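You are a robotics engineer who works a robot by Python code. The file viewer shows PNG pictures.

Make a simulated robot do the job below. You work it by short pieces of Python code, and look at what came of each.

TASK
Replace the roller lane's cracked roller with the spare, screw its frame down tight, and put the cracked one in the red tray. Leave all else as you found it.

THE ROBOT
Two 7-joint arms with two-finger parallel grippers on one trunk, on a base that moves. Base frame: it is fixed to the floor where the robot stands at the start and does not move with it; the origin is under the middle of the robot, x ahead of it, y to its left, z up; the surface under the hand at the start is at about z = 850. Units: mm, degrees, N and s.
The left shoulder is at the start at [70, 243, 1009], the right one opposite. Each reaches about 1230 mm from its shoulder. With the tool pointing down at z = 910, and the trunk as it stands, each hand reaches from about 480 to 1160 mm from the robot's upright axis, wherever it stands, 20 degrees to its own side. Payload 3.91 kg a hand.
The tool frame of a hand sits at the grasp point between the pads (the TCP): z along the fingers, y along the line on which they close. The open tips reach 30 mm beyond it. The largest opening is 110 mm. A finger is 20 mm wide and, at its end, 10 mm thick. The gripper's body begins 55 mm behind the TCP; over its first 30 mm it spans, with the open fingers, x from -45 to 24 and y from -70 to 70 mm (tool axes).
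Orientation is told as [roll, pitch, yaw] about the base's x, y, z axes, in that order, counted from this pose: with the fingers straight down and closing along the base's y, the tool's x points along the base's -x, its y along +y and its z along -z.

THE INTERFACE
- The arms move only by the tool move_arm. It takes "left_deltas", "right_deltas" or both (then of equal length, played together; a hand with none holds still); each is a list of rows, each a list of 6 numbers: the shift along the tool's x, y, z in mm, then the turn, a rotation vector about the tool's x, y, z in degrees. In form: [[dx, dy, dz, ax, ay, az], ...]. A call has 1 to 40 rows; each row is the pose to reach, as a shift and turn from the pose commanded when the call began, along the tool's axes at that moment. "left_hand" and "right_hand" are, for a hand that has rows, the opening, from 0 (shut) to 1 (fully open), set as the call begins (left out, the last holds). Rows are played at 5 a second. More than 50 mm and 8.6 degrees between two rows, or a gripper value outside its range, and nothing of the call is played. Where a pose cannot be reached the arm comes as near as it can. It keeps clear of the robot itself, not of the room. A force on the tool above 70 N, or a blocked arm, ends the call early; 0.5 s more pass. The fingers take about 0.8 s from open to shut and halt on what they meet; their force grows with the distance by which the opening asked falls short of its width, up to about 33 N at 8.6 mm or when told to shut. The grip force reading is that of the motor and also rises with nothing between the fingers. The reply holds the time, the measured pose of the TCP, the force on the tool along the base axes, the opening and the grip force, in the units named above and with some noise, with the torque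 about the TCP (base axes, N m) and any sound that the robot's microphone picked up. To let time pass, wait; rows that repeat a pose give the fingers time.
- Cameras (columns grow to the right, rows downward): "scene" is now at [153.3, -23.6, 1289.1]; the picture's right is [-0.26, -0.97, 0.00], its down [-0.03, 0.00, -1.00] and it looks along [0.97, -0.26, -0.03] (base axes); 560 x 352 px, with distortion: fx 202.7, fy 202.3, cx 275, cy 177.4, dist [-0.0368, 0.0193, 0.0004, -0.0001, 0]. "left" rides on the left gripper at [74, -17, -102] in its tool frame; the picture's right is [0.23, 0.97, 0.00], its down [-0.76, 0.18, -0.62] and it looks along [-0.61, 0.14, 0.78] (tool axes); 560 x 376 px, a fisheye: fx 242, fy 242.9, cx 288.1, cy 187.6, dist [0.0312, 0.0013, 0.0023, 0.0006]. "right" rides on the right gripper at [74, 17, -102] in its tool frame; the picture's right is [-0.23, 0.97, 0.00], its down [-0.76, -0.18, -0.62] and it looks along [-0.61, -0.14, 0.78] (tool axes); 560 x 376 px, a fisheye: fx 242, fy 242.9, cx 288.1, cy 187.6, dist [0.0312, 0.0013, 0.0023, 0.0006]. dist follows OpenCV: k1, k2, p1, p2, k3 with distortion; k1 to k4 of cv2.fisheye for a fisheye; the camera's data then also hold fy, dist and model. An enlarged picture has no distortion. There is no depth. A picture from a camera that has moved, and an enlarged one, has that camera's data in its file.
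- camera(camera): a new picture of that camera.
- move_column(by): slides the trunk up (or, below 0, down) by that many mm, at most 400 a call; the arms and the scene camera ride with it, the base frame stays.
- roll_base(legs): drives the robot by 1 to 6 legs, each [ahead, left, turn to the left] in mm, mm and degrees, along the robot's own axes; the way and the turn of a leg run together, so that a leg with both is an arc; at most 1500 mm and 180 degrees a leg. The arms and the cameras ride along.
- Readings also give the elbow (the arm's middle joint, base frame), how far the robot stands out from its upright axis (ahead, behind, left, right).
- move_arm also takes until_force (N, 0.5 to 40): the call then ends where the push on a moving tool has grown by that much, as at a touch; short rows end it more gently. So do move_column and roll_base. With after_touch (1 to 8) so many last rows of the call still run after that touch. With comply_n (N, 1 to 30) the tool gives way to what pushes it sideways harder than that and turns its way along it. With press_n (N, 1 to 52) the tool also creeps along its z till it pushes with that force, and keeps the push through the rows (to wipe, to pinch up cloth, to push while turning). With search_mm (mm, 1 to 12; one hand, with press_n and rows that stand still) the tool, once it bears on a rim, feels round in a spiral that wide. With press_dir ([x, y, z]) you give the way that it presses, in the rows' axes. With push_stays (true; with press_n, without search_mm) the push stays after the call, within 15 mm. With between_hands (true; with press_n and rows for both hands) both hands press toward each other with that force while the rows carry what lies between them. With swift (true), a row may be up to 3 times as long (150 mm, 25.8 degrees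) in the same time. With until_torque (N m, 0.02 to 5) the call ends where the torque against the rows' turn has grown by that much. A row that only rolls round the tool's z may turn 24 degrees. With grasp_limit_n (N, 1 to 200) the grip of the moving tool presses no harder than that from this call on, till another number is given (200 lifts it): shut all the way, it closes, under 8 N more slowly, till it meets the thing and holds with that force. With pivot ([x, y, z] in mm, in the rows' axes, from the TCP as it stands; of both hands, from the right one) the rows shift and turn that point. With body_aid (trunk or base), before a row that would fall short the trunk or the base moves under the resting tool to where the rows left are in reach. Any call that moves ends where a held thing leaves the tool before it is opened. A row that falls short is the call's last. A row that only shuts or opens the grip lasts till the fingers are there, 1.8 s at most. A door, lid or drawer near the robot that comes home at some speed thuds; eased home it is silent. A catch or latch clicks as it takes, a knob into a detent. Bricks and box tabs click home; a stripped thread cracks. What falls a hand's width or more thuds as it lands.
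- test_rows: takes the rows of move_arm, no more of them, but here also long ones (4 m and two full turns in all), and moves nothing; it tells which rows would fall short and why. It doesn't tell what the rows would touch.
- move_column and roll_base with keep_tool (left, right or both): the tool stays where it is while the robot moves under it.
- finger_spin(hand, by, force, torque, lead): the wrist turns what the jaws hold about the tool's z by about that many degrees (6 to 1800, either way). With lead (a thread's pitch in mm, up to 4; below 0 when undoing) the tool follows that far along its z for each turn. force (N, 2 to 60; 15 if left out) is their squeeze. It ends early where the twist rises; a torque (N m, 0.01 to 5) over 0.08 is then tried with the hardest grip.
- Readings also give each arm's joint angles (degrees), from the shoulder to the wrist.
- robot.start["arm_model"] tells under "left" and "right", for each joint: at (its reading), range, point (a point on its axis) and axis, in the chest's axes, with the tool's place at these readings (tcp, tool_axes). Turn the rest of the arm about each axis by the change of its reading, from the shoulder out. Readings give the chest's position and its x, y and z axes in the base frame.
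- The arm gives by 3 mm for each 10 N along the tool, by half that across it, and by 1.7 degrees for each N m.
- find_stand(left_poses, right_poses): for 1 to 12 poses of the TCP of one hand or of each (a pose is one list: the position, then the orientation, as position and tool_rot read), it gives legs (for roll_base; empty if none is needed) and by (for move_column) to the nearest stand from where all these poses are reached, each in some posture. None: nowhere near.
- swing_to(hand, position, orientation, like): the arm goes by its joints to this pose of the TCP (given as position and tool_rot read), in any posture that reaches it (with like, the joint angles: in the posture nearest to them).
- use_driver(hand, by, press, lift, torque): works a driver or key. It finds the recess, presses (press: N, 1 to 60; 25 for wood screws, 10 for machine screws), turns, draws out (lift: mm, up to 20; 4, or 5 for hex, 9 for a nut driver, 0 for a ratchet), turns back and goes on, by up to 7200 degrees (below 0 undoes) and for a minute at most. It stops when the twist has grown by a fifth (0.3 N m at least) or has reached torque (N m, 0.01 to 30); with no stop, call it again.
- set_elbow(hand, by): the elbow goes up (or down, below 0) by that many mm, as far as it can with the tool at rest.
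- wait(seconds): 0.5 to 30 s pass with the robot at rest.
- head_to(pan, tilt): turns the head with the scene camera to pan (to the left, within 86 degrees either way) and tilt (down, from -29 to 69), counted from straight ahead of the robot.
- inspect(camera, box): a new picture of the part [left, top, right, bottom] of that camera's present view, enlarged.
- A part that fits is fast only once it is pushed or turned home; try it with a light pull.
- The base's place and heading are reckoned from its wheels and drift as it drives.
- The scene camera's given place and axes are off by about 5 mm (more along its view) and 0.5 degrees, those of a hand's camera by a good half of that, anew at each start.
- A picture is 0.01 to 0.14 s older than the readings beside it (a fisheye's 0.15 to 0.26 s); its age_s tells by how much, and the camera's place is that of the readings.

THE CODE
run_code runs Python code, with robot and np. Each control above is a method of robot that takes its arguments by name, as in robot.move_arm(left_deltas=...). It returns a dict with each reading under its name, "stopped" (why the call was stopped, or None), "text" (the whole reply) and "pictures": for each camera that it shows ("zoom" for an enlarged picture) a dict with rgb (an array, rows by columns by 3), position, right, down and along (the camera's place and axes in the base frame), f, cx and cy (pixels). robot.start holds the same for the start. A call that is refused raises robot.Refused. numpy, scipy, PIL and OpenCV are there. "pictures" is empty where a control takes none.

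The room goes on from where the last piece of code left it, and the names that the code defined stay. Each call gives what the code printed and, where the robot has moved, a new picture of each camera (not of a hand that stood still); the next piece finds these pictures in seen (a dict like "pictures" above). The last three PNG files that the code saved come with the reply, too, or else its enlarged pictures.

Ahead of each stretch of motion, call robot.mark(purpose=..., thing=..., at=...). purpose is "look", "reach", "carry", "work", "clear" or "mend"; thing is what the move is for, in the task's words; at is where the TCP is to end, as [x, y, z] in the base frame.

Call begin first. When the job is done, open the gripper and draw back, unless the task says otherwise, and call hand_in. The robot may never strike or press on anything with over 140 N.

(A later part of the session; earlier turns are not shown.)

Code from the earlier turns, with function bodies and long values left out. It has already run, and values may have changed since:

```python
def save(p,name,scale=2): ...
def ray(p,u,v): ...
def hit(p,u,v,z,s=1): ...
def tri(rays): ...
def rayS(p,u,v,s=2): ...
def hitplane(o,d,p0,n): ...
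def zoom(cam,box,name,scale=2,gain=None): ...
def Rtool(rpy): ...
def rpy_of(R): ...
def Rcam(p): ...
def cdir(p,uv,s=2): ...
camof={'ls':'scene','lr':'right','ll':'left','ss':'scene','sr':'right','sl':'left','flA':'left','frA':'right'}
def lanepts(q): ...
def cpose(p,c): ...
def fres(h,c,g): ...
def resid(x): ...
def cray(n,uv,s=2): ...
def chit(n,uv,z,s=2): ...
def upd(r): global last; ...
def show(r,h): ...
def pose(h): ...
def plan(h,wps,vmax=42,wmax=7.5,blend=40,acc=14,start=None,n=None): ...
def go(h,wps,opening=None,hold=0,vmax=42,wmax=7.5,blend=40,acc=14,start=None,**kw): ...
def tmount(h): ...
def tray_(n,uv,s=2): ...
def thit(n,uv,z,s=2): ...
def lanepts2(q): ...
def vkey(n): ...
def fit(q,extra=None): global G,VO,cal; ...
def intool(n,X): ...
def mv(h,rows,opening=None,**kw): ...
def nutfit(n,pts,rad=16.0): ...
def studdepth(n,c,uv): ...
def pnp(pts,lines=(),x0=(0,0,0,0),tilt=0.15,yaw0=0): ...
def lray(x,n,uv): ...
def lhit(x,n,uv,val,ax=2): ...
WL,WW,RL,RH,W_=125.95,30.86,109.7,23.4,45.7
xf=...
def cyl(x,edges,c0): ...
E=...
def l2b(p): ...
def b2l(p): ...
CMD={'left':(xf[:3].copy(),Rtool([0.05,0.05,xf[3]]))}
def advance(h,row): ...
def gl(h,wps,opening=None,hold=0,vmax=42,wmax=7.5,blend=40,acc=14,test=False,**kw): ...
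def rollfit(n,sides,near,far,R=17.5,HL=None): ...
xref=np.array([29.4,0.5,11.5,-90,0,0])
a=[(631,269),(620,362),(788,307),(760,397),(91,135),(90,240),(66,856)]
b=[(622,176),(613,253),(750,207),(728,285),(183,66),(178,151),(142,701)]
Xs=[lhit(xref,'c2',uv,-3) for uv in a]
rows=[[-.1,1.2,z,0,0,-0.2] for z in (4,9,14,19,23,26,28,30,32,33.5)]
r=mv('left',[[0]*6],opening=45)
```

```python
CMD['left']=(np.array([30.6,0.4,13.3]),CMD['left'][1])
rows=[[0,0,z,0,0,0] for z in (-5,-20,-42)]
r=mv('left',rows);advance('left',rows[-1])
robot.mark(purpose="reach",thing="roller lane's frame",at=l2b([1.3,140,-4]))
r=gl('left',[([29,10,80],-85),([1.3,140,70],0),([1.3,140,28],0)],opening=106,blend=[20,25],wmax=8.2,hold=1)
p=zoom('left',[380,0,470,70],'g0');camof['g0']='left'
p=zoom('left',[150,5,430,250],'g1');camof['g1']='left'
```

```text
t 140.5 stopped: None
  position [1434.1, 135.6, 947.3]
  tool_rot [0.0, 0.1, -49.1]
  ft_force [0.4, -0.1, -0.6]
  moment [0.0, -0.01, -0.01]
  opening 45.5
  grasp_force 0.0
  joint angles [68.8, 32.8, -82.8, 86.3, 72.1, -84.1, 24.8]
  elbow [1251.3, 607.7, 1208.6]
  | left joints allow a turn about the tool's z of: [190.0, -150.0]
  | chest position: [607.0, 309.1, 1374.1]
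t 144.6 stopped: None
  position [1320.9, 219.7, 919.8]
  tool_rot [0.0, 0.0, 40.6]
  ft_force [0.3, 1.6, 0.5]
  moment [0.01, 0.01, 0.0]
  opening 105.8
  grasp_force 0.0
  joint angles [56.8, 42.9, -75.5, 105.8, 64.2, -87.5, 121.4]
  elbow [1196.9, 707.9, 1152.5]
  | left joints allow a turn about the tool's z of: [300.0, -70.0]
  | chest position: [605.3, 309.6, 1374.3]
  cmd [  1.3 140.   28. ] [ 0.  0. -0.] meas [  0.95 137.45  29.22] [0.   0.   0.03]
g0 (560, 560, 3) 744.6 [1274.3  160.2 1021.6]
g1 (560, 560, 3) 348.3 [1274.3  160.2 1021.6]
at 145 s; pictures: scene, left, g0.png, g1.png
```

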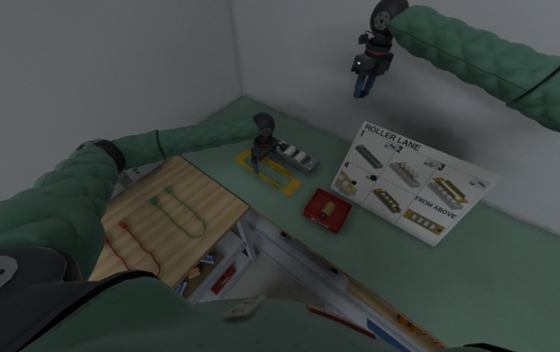

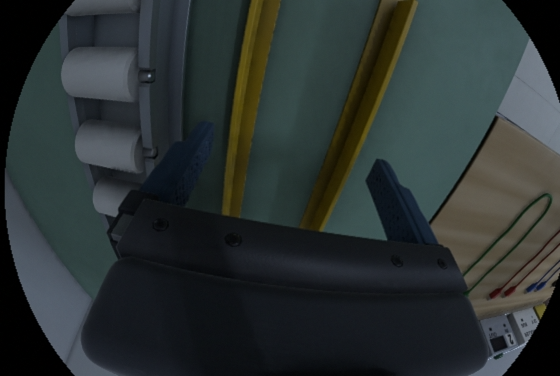

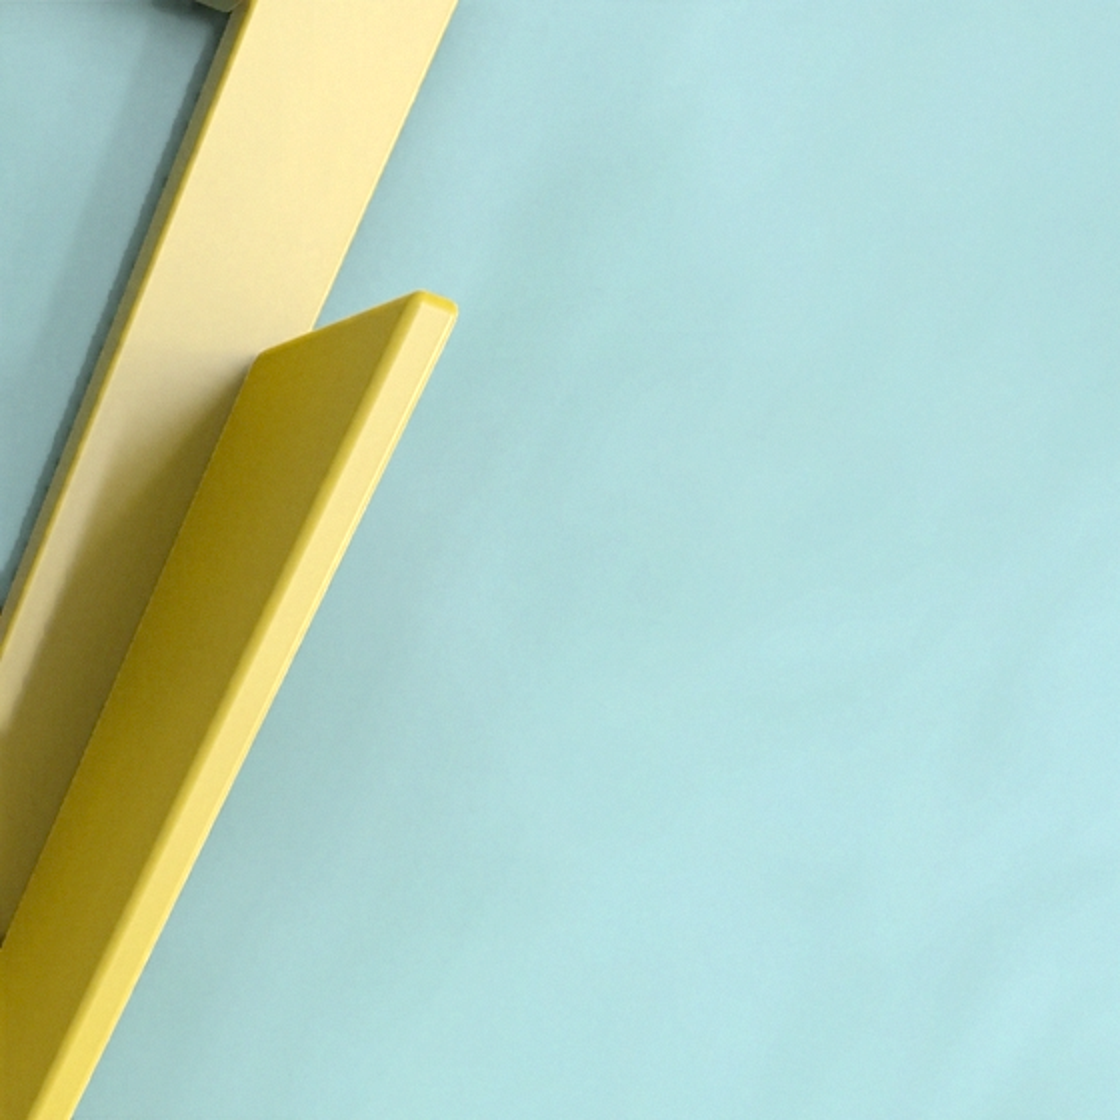

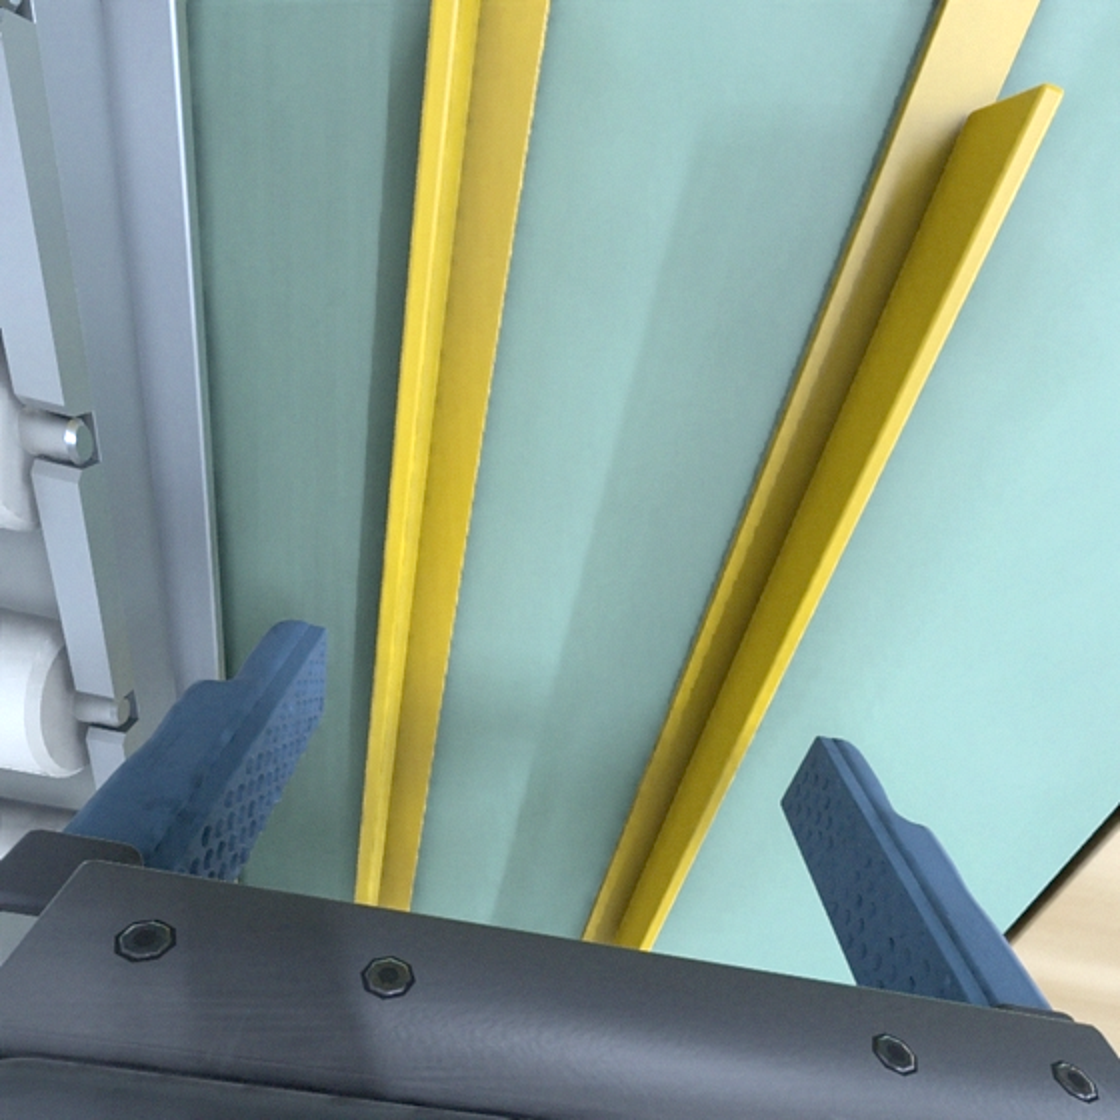

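```python
xa=pnp([('fh0',(832,204),(-RL,W_,RH))],[('fh1',(380,2),(0,-W_,RH),0),('fh1',(330,898),(0,-W_,RH),0),('fh1',(711,960),(0,W_,RH),0),('fh0',(311,1118),(0,W_,RH),0)],x0=(0,0,32,0),tilt=.1)
xb=pnp([('g0',(460,305),(-RL,W_,RH))],[('g1',(431,2),(0,-W_,RH),0),('g1',(355,903),(0,-W_,RH),0),('g1',(654,951),(0,W_,RH),0),('g0',(72,1118),(0,W_,RH),0)],x0=(0,0,64,0),tilt=.1)
d=xa-xb;print(d)
assert np.abs(d[:2]).max()<4 and abs(d[2]+33)<3 and abs(d[3])<1
pc=CMD['left'][0]
r=gl('left',[([pc[0]+d[0],pc[1]+d[1],pc[2]-10],d[3]),(pc+d[:3],d[3])],vmax=16,acc=7,blend=5,hold=1)
r=mv('left',[[0]*6],opening=0)
p=zoom('left',[380,0,470,70],'g2');camof['g2']='left'
p=zoom('left',[150,5,430,250],'g3');camof['g3']='left'
```

```text
tcp in lane [ 1.39 -0.12 32.19  0.08 -0.   -0.  ] cost 0.3 max 0.175
tcp in lane [ 2.22 -0.21 65.45 -0.27 -0.    0.08] cost 2.7 max 0.425
[ -0.83   0.09 -33.26   0.34   0.    -0.08]
t 146.0 stopped: None
  position [1318.1, 221.1, 886.7]
  tool_rot [-0.1, 0.0, 41.1]
  ft_force [1.2, 0.1, 0.5]
  moment [0.0, -0.02, 0.0]
  opening 105.8
  grasp_force 0.1
  joint angles [55.4, 42.3, -76.9, 104.0, 62.6, -85.2, 121.5]
  elbow [1192.8, 708.0, 1139.7]
  | left joints allow a turn about the tool's z of: [300.0, -80.0]
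  | chest position: [605.4, 309.5, 1374.1]
  cmd [  0.47 140.09  -5.26] [0.   0.   0.34] meas [ -0.26 140.34  -3.88] [-0.1   0.    0.53]
t 147.1 stopped: None
  position [1318.2, 221.2, 886.2]
  tool_rot [0.0, 0.1, 41.1]
  ft_force [-0.6, -1.0, -0.2]
  moment [-0.11, 0.03, -0.01]
  opening 91.6
  grasp_force 33.1
  joint angles [55.4, 42.3, -76.9, 103.9, 62.6, -85.2, 121.4]
  elbow [1192.8, 708.0, 1139.7]
  | left joints allow a turn about the tool's z of: [300.0, -80.0]
  | chest position: [605.5, 309.5, 1374.1]
g2 (560, 560, 3) 744.6 [1274.1  160.1  988. ]
g3 (560, 560, 3) 348.3 [1274.1  160.1  988. ]
at 147 s; pictures: scene, left, g2.png, g3.png
```

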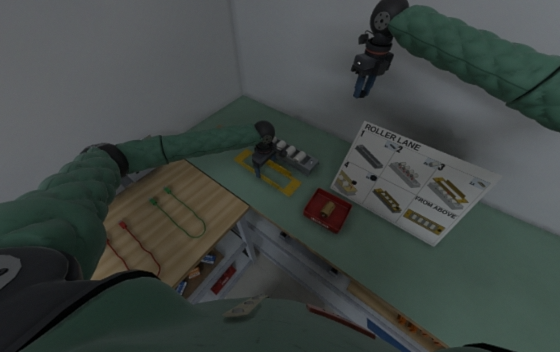

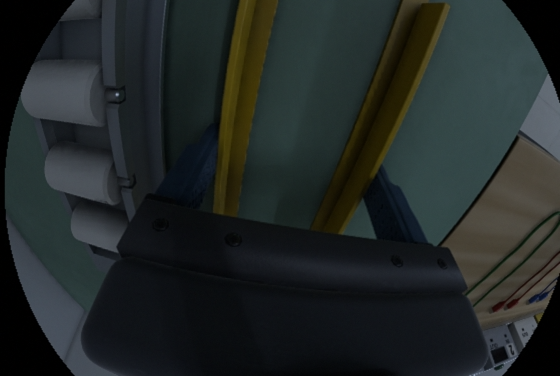

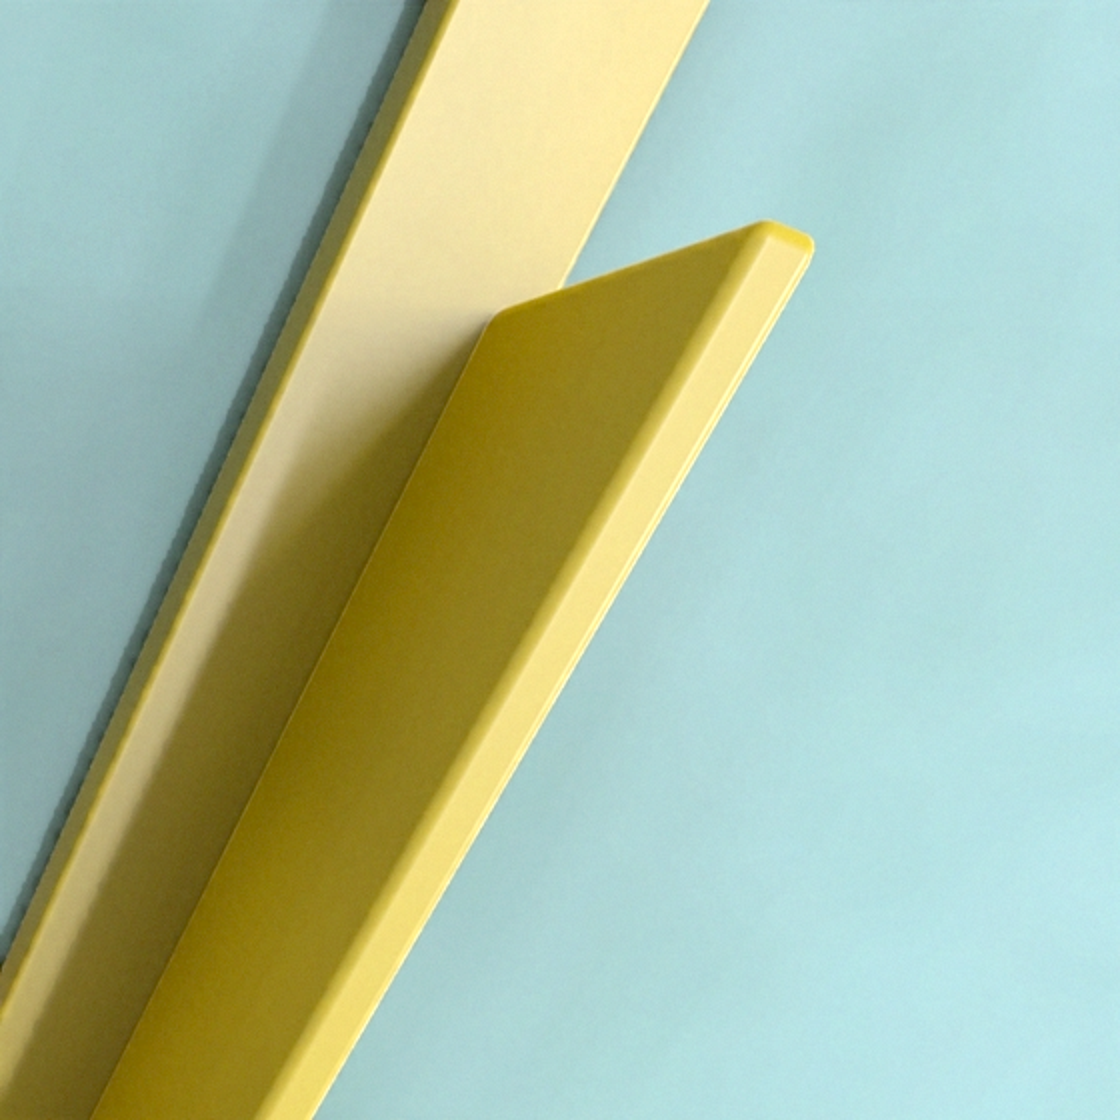

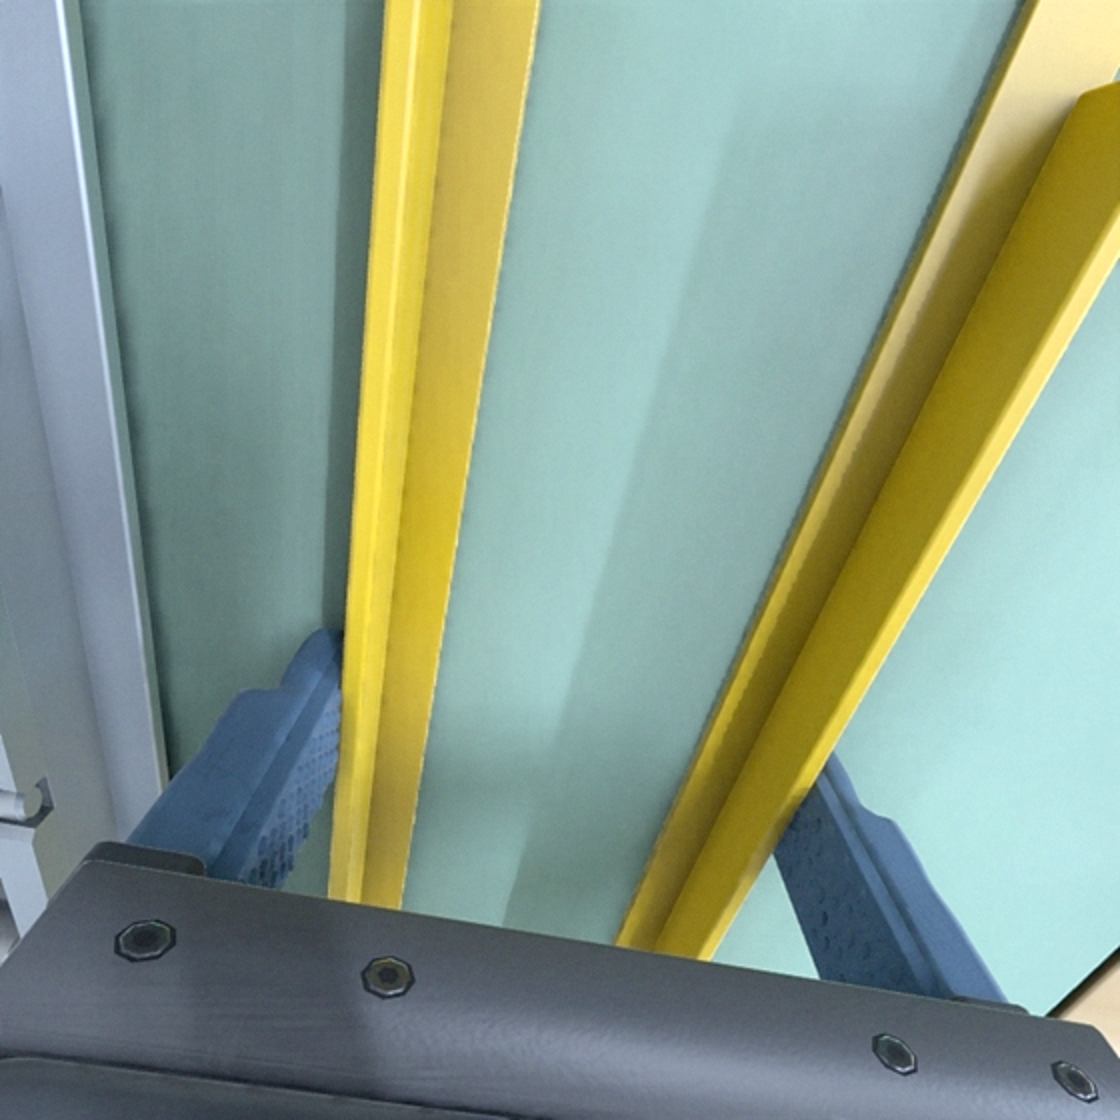

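```python
xg=pnp([('g2',(817,241),(-RL,W_,RH))],[('g3',(385,2),(0,-W_,RH),0),('g3',(328,898),(0,-W_,RH),0),('g3',(710,960),(0,W_,RH),0),('g2',(311,1118),(0,W_,RH),0)],x0=(0,0,32,0),tilt=.1)
pc=CMD['left'][0];ty=xg[3]-0.05
robot.mark(purpose="carry",thing="roller lane's frame back onto its pin and stud",at=l2b([xg[0],0,32]))
r=gl('left',[([pc[0],pc[1],85],0.3),([xg[0],0,85],ty),([xg[0],0,56],ty)],vmax=28,acc=9,blend=[40,14],hold=1)
p=zoom('left',[380,0,470,70],'h0');camof['h0']='left'
p=zoom('left',[150,5,430,250],'h1');camof['h1']='left'
p=zoom('scene',[245,120,335,178],'hs1');camof['hs1']='scene'
```

```text
tcp in lane [ 0.45 -0.01 32.3   0.38  0.    0.03] cost 0.5 max 0.15
t 150.5 stopped: None
  position [1410.1, 114.9, 947.8]
  tool_rot [-0.1, -0.1, 41.1]
  ft_force [0.0, 0.3, -2.3]
  moment [-0.01, 0.0, -0.04]
  opening 91.6
  grasp_force 32.5
  joint angles [63.2, 30.7, -75.1, 88.3, 66.6, -89.3, 116.2]
  elbow [1236.9, 594.5, 1168.0]
  | left joints allow a turn about the tool's z of: [290.0, -60.0]
  | chest position: [606.0, 308.2, 1374.1]
  cmd [ 0.45  0.   56.  ] [0.   0.   0.33] meas [ 0.55 -0.17 57.22] [-0.1  -0.1   0.53]
h0 (560, 560, 3) 744.6 [1362.9   53.5 1050.2]
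h1 (560, 560, 3) 348.3 [1362.9   53.5 1050.2]
hs1 (350, 560, 3) 1214.0 [ 731.2  275.6 1572.5]
at 151 s; pictures: scene, left, h0.png, h1.png, hs1.png
```

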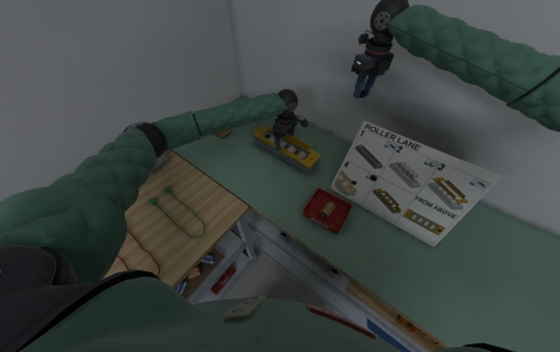

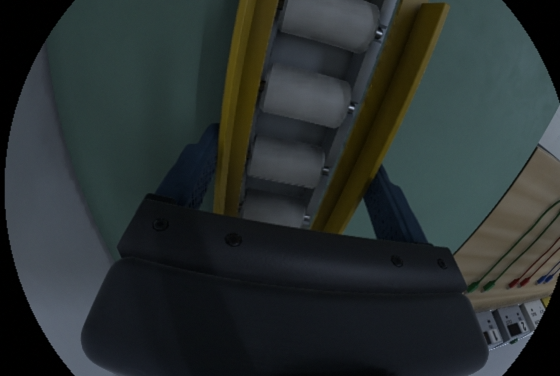

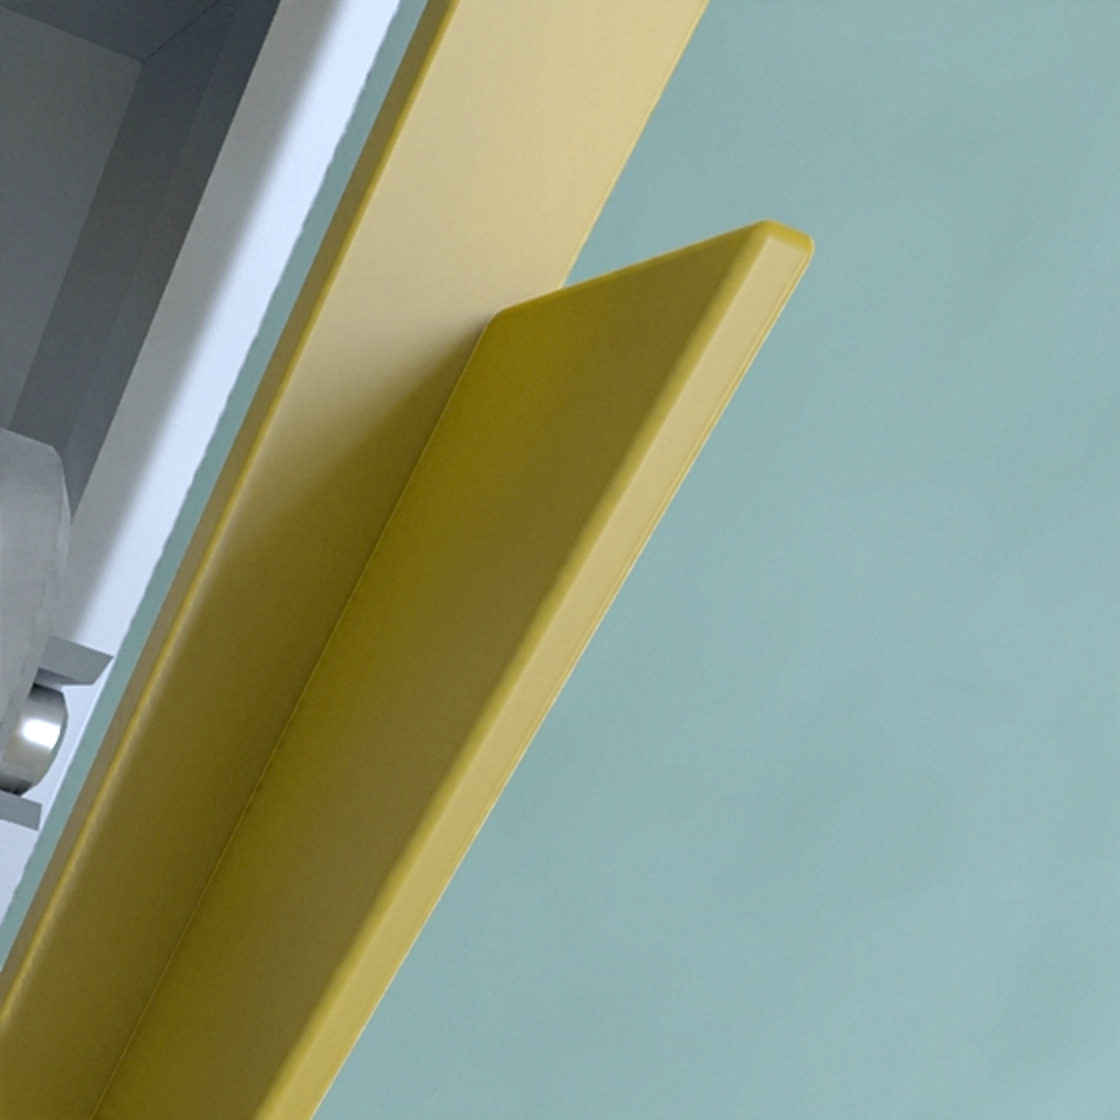

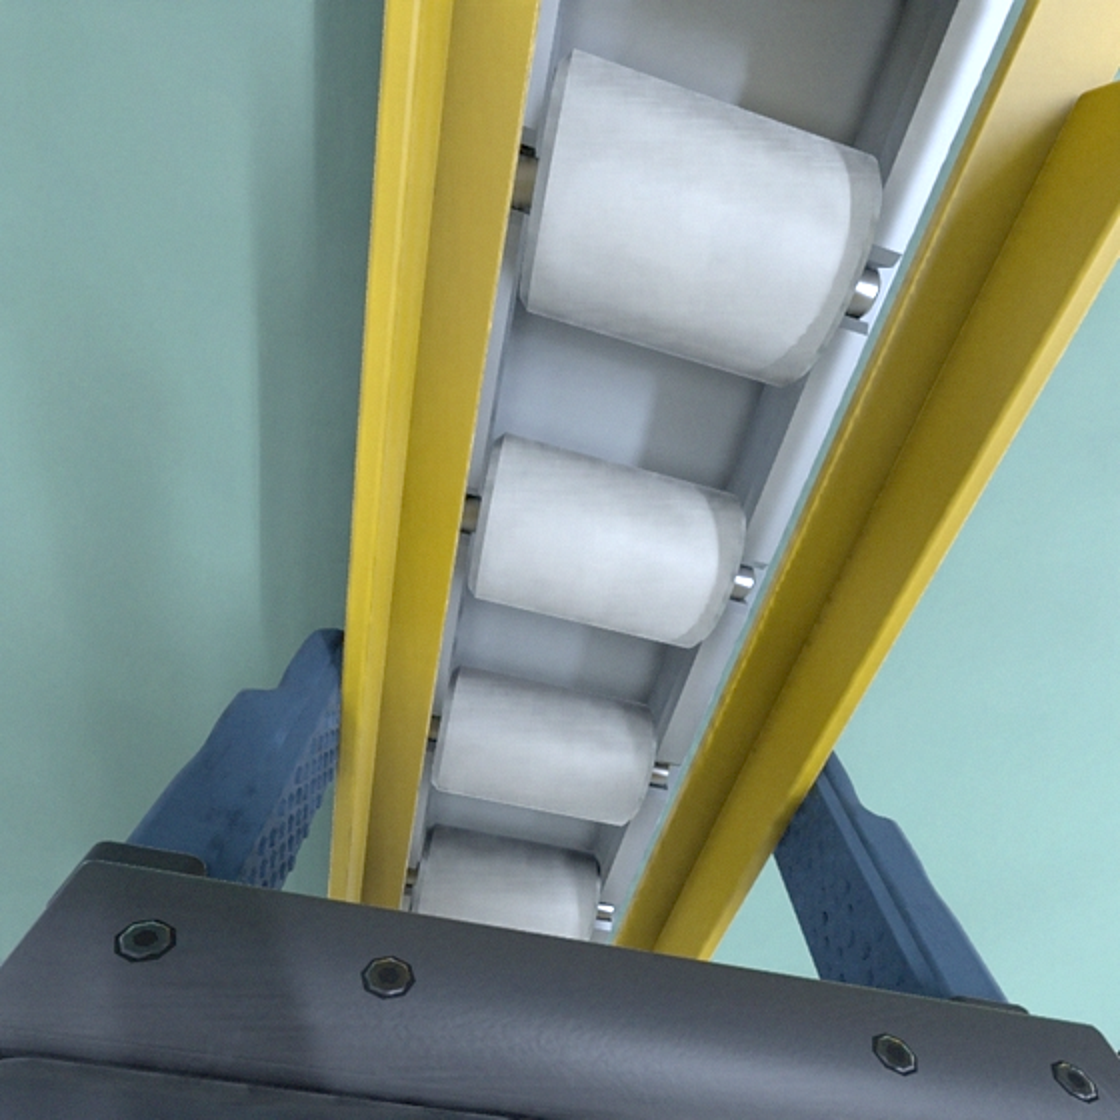

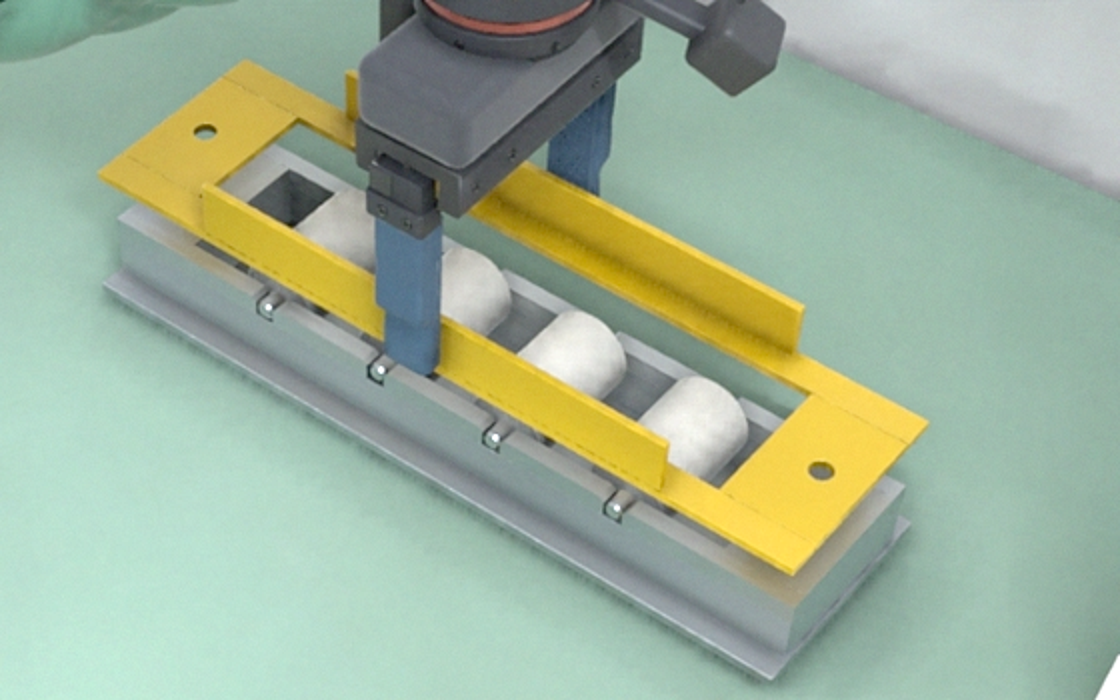

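```python
Eh=[[('h1',(574,50)),('h1',(870,156)),('h1',(529,311)),('h1',(780,386))],[('h1',(505,434)),('h1',(733,492)),('h1',(474,597)),('h1',(690,648))],[('h1',(459,667)),('h1',(646,706)),('h1',(436,788)),('h1',(622,826))]]
xh=np.array([0.45,0,56.5,0.33,0,0])
for e,e1,c in zip(Eh,E,(-90,-30,30)):
    for xx,ee in((xf,e1),(xh,e)):
        y=cyl(xx,ee,[c,-7,17.8]);print(y,[round(float(tri([lray(xx,*k),(np.array([y[0],0,y[1]]),np.array([0,1.,0]))])[0][1]),1) for k in ee])
print('near wall outer edge',[lhit(xh,n,uv,-3) for n,uv in(('h0',(400,2)),('h0',(113,656)),('h0',(39,831)),('h1',(767,563)),('h1',(680,762)),('h1',(612,930)))])
ref=dict(Np=(105,219),Fp=(249,106),Fn=(918,466),Nn=(785,609));now=dict(Np=(97,174),Fp=(246,59),Fn=(929,424),Nn=(794,570))
for k in ref: print(k,b2l(chit('fs1',ref[k],890.6)),b2l(chit('hs1',now[k],890.6+24.3))-b2l(chit('fs1',ref[k],890.6)))
for a,b in(((104,280),(103,284)),((773,674),(772,677)),((911,520),(910,523))): print(b2l(chit('hs1',b,857.3))-b2l(chit('fs1',a,857.3)))
p=zoom('right',[185,40,250,105],'hr1');camof['hr1']='right'
```

```text
[-86.5   -8.52  17.8 ] [-26.7, 26.3, -26.5, 26.6]
[-85.06 -10.12  17.8 ] [-26.3, 27.0, -26.1, 27.2]
[-28.84  -8.45  17.8 ] [-26.7, 26.6, -26.7, 27.2]
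[-27.56  -9.11  17.8 ] [-26.6, 26.5, -26.8, 27.6]
[28.74 -7.94 17.8 ] [-26.8, 26.6, -26.8, 26.5]
[ 32.56 -13.06  17.8 ] [-28.1, 27.2, -28.0, 27.9]
near wall outer edge [array([-128.07,   38.35,   -3.  ]), array([-91.54,  37.98,  -3.  ]), array([-79.04,  38.1 ,  -3.  ]), array([-34.74,  37.48,  -3.  ]), array([21.7 , 37.02, -3.  ]), array([91.64, 38.24, -3.  ])]
Np [167.65  46.28   0.02] [ 1.94 -0.62 24.3 ]
Fp [168.51 -45.54   0.02] [ 2.05 -2.22 24.3 ]
Fn [-167.43  -45.79    0.02] [-0.02 -0.43 24.3 ]
Nn [-166.99   44.42    0.02] [-0.61  0.3  24.3 ]
[-0.02  0.77  0.  ]
[0.09 0.14 0.  ]
[0.06 0.12 0.  ]
hr1 (560, 560, 3) 1486.1 [1383.5 -118.5 1326.2]
at 151 s; pictures: hr1.png
```

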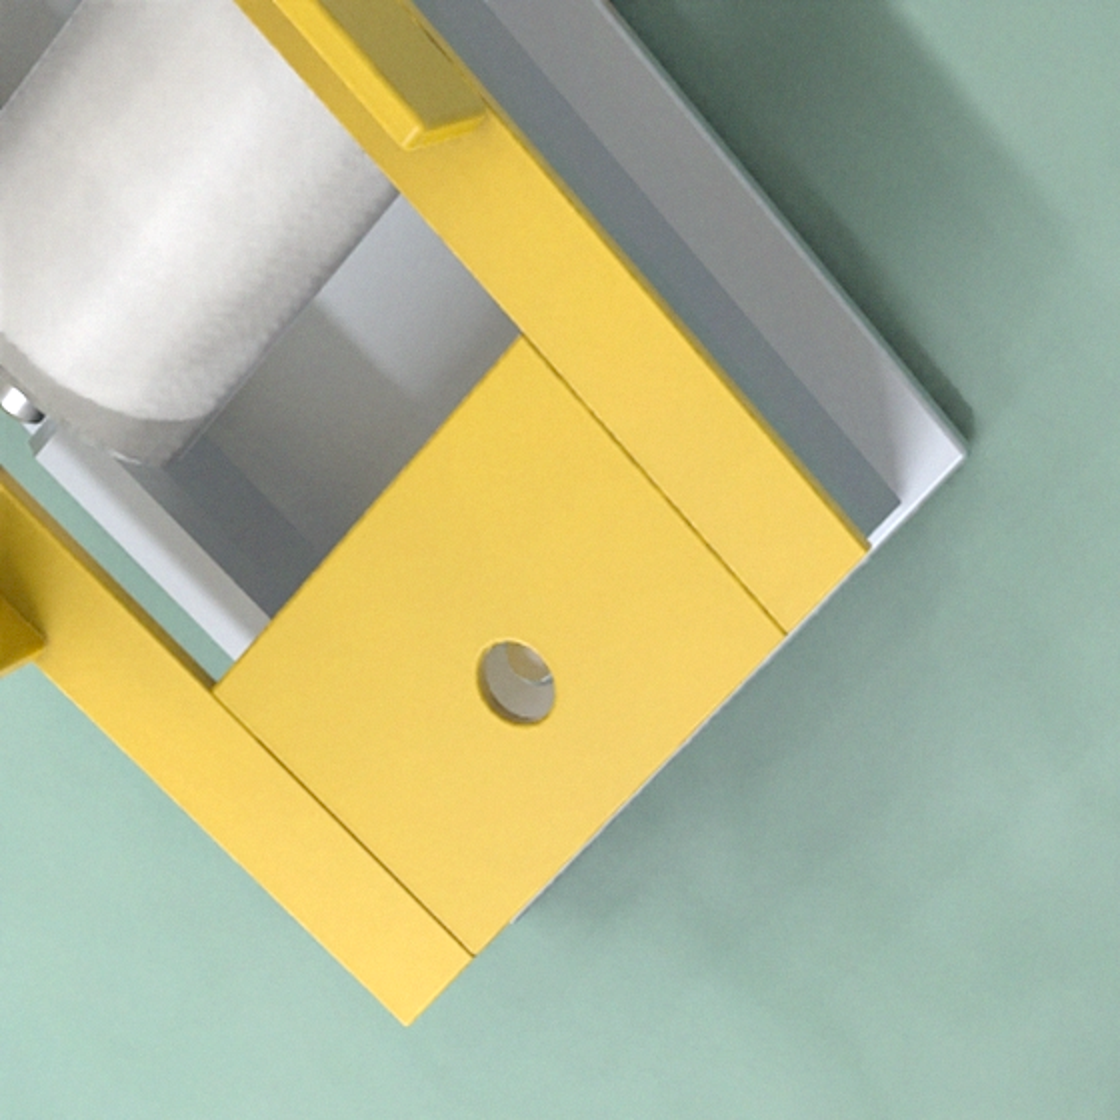

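```python
for zh in (24,25,26):
    print(b2l(chit('hr1',(516,683),890.6+zh)),b2l(chit('hr1',(535,658),890.6+14.3)))
a=b2l(chit('hr1',(866,549),915.6));b=b2l(chit('hr1',(483,110),915.6));print('frame far edge',a,b,np.degrees(np.arctan2(b[1]-a[1],b[0]-a[0])))
a=b2l(chit('hr1',(785,634),915.6));b=b2l(chit('hr1',(235,2),915.6));print('frame seam',a,b,np.degrees(np.arctan2(b[1]-a[1],b[0]-a[0])))
a=b2l(chit('hr1',(964,454),857.3));b=b2l(chit('hr1',(602,2),857.3));print('base far edge',a,b,np.degrees(np.arctan2(b[1]-a[1],b[0]-a[0])))
p=zoom('right',[205,73,221,89],'hr2');camof['hr2']='right'
p=zoom('scene',[248,124,282,146],'hs2');camof['hs2']='scene'
p=zoom('left',[265,0,395,130],'h2');camof['h2']='left'
```

```text
[-151.96   -1.31   24.02] [-151.15   -1.82   14.32]
[-152.01   -1.7    25.02] [-151.15   -1.82   14.32]
[-152.06   -2.08   26.02] [-151.15   -1.82   14.32]
frame far edge [-169.43  -47.41   25.02] [-111.47  -46.35   25.02] 1.0535715824085112
frame seam [-169.57  -32.48   25.02] [-87.68 -32.67  25.02] -0.13098028965606934
base far edge [-169.57  -50.53  -33.28] [-105.24  -51.08  -33.28] -0.48592197212701826
hr2 (560, 560, 3) 2089.0 [1383.5 -118.5 1326.2]
hs2 (350, 560, 3) 3112.3 [ 731.2  275.6 1572.5]
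h2 (560, 560, 3) 715.6 [1362.9   53.5 1050.2]
at 151 s; pictures: hr2.png, hs2.png, h2.png
```

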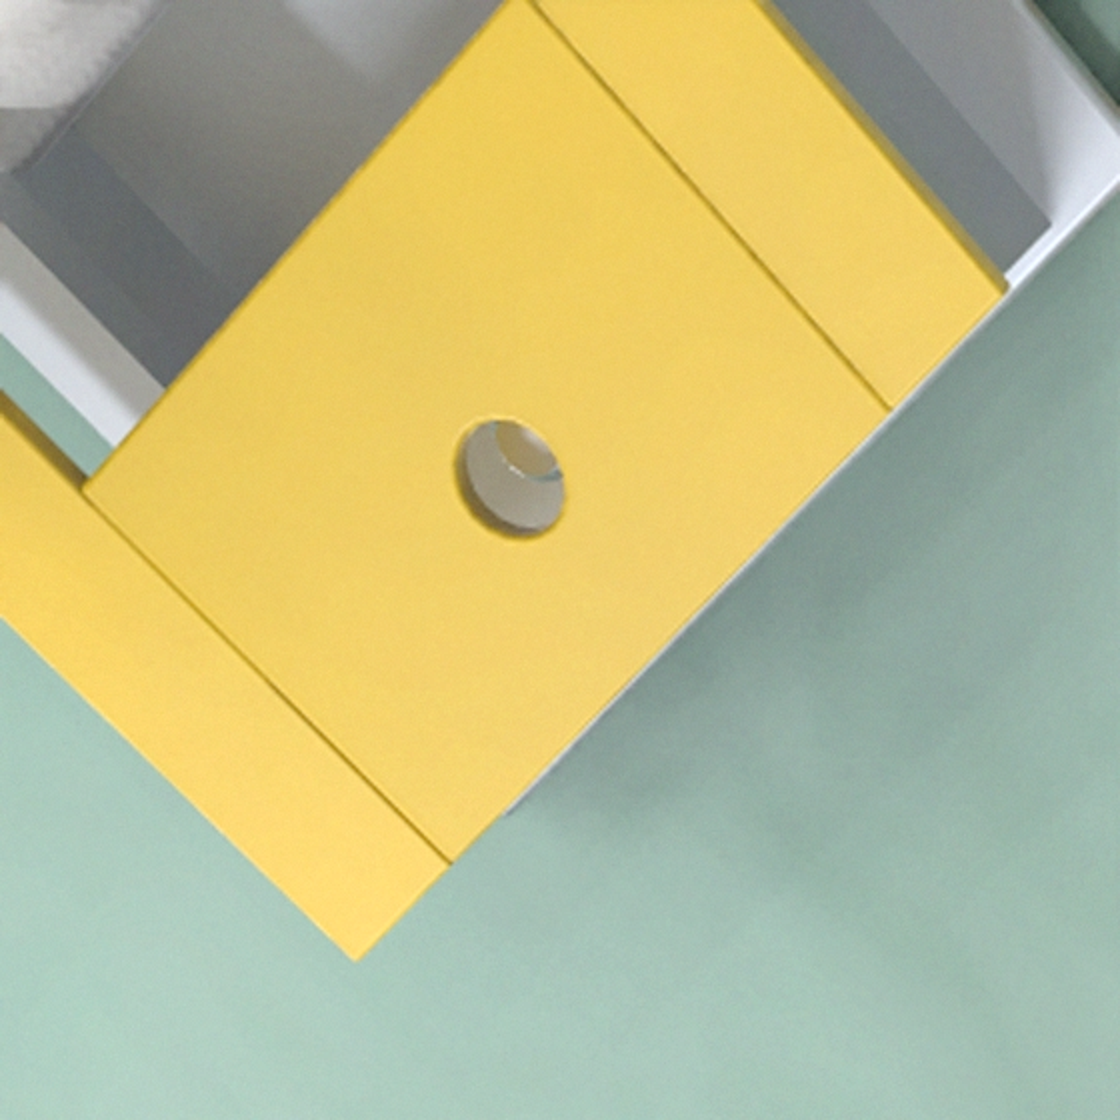

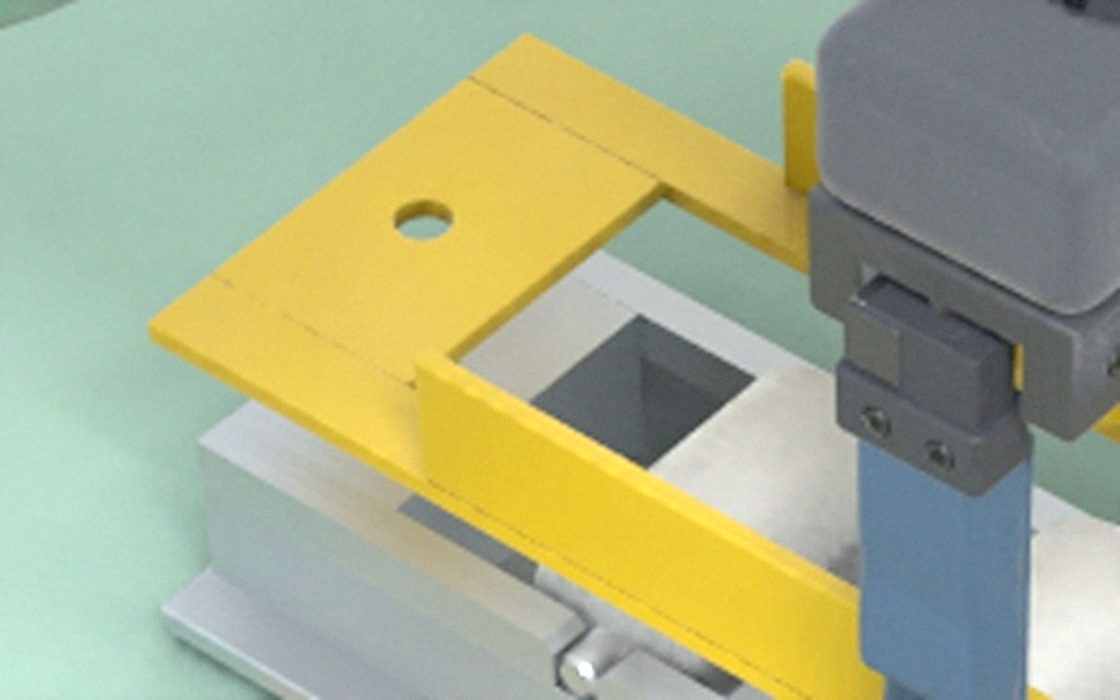

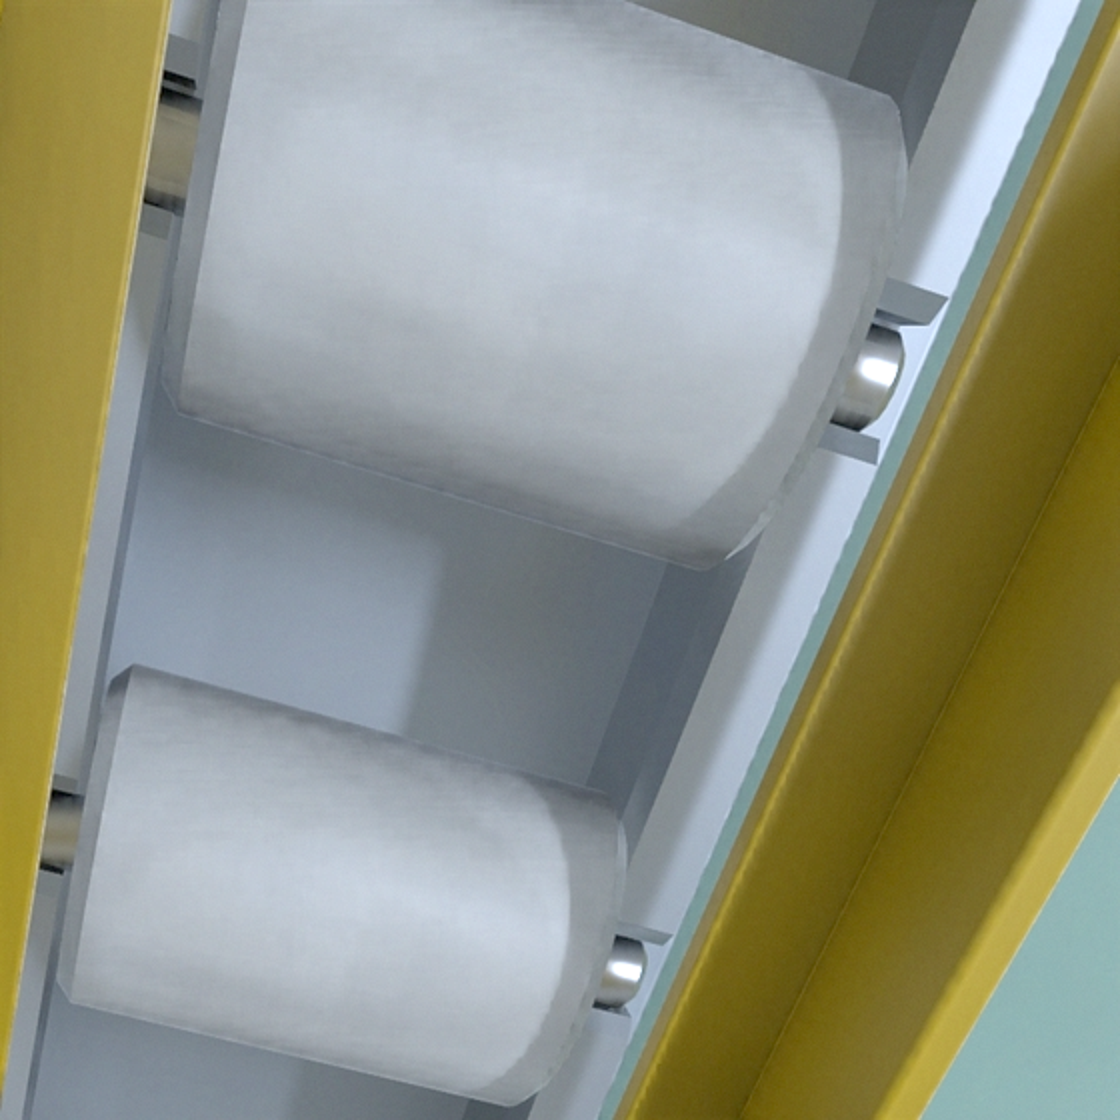

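```python
rows=[[-0.95,-0.3,z,0,0,0.25] for z in (2,5,8,11,14,17,20,23,25,27,28.5)]
r=mv('left',rows,until_force=5);print(b2l(r['left_position']))
p=zoom('scene',[245,120,335,178],'is1');camof['is1']='scene'
p=zoom('right',[185,40,250,105],'ir1');camof['ir1']='right'
```

```text
t 153.5 stopped: stopped in row 11 (left hand): the force on the tool changed by as much as was asked; the commanded pose now lies on the row's line, as far along as the tool got
  position [1411.3, 115.5, 921.4]
  tool_rot [0.1, 0.0, 40.7]
  ft_force [-0.5, 0.5, -1.1]
  moment [0.16, -0.13, 0.14]
  opening 91.6
  grasp_force 32.8
  joint angles [61.8, 30.2, -75.4, 86.7, 65.5, -87.8, 115.0]
  elbow [1230.8, 596.8, 1152.4]
  | left joints allow a turn about the tool's z of: [290.0, -60.0]
  | chest position: [605.9, 308.2, 1374.0]
  | stopped in row 11 (left hand): the force on the tool changed by as much as was asked; the commanded pose now lies on the row's line, as far along as the tool got
[ 1.85 -0.49 30.82]
is1 (350, 560, 3) 1214.0 [ 731.1  275.6 1572.4]
ir1 (560, 560, 3) 1486.1 [1383.7 -118.7 1325.9]
at 154 s; pictures: scene, left, is1.png, ir1.png
```

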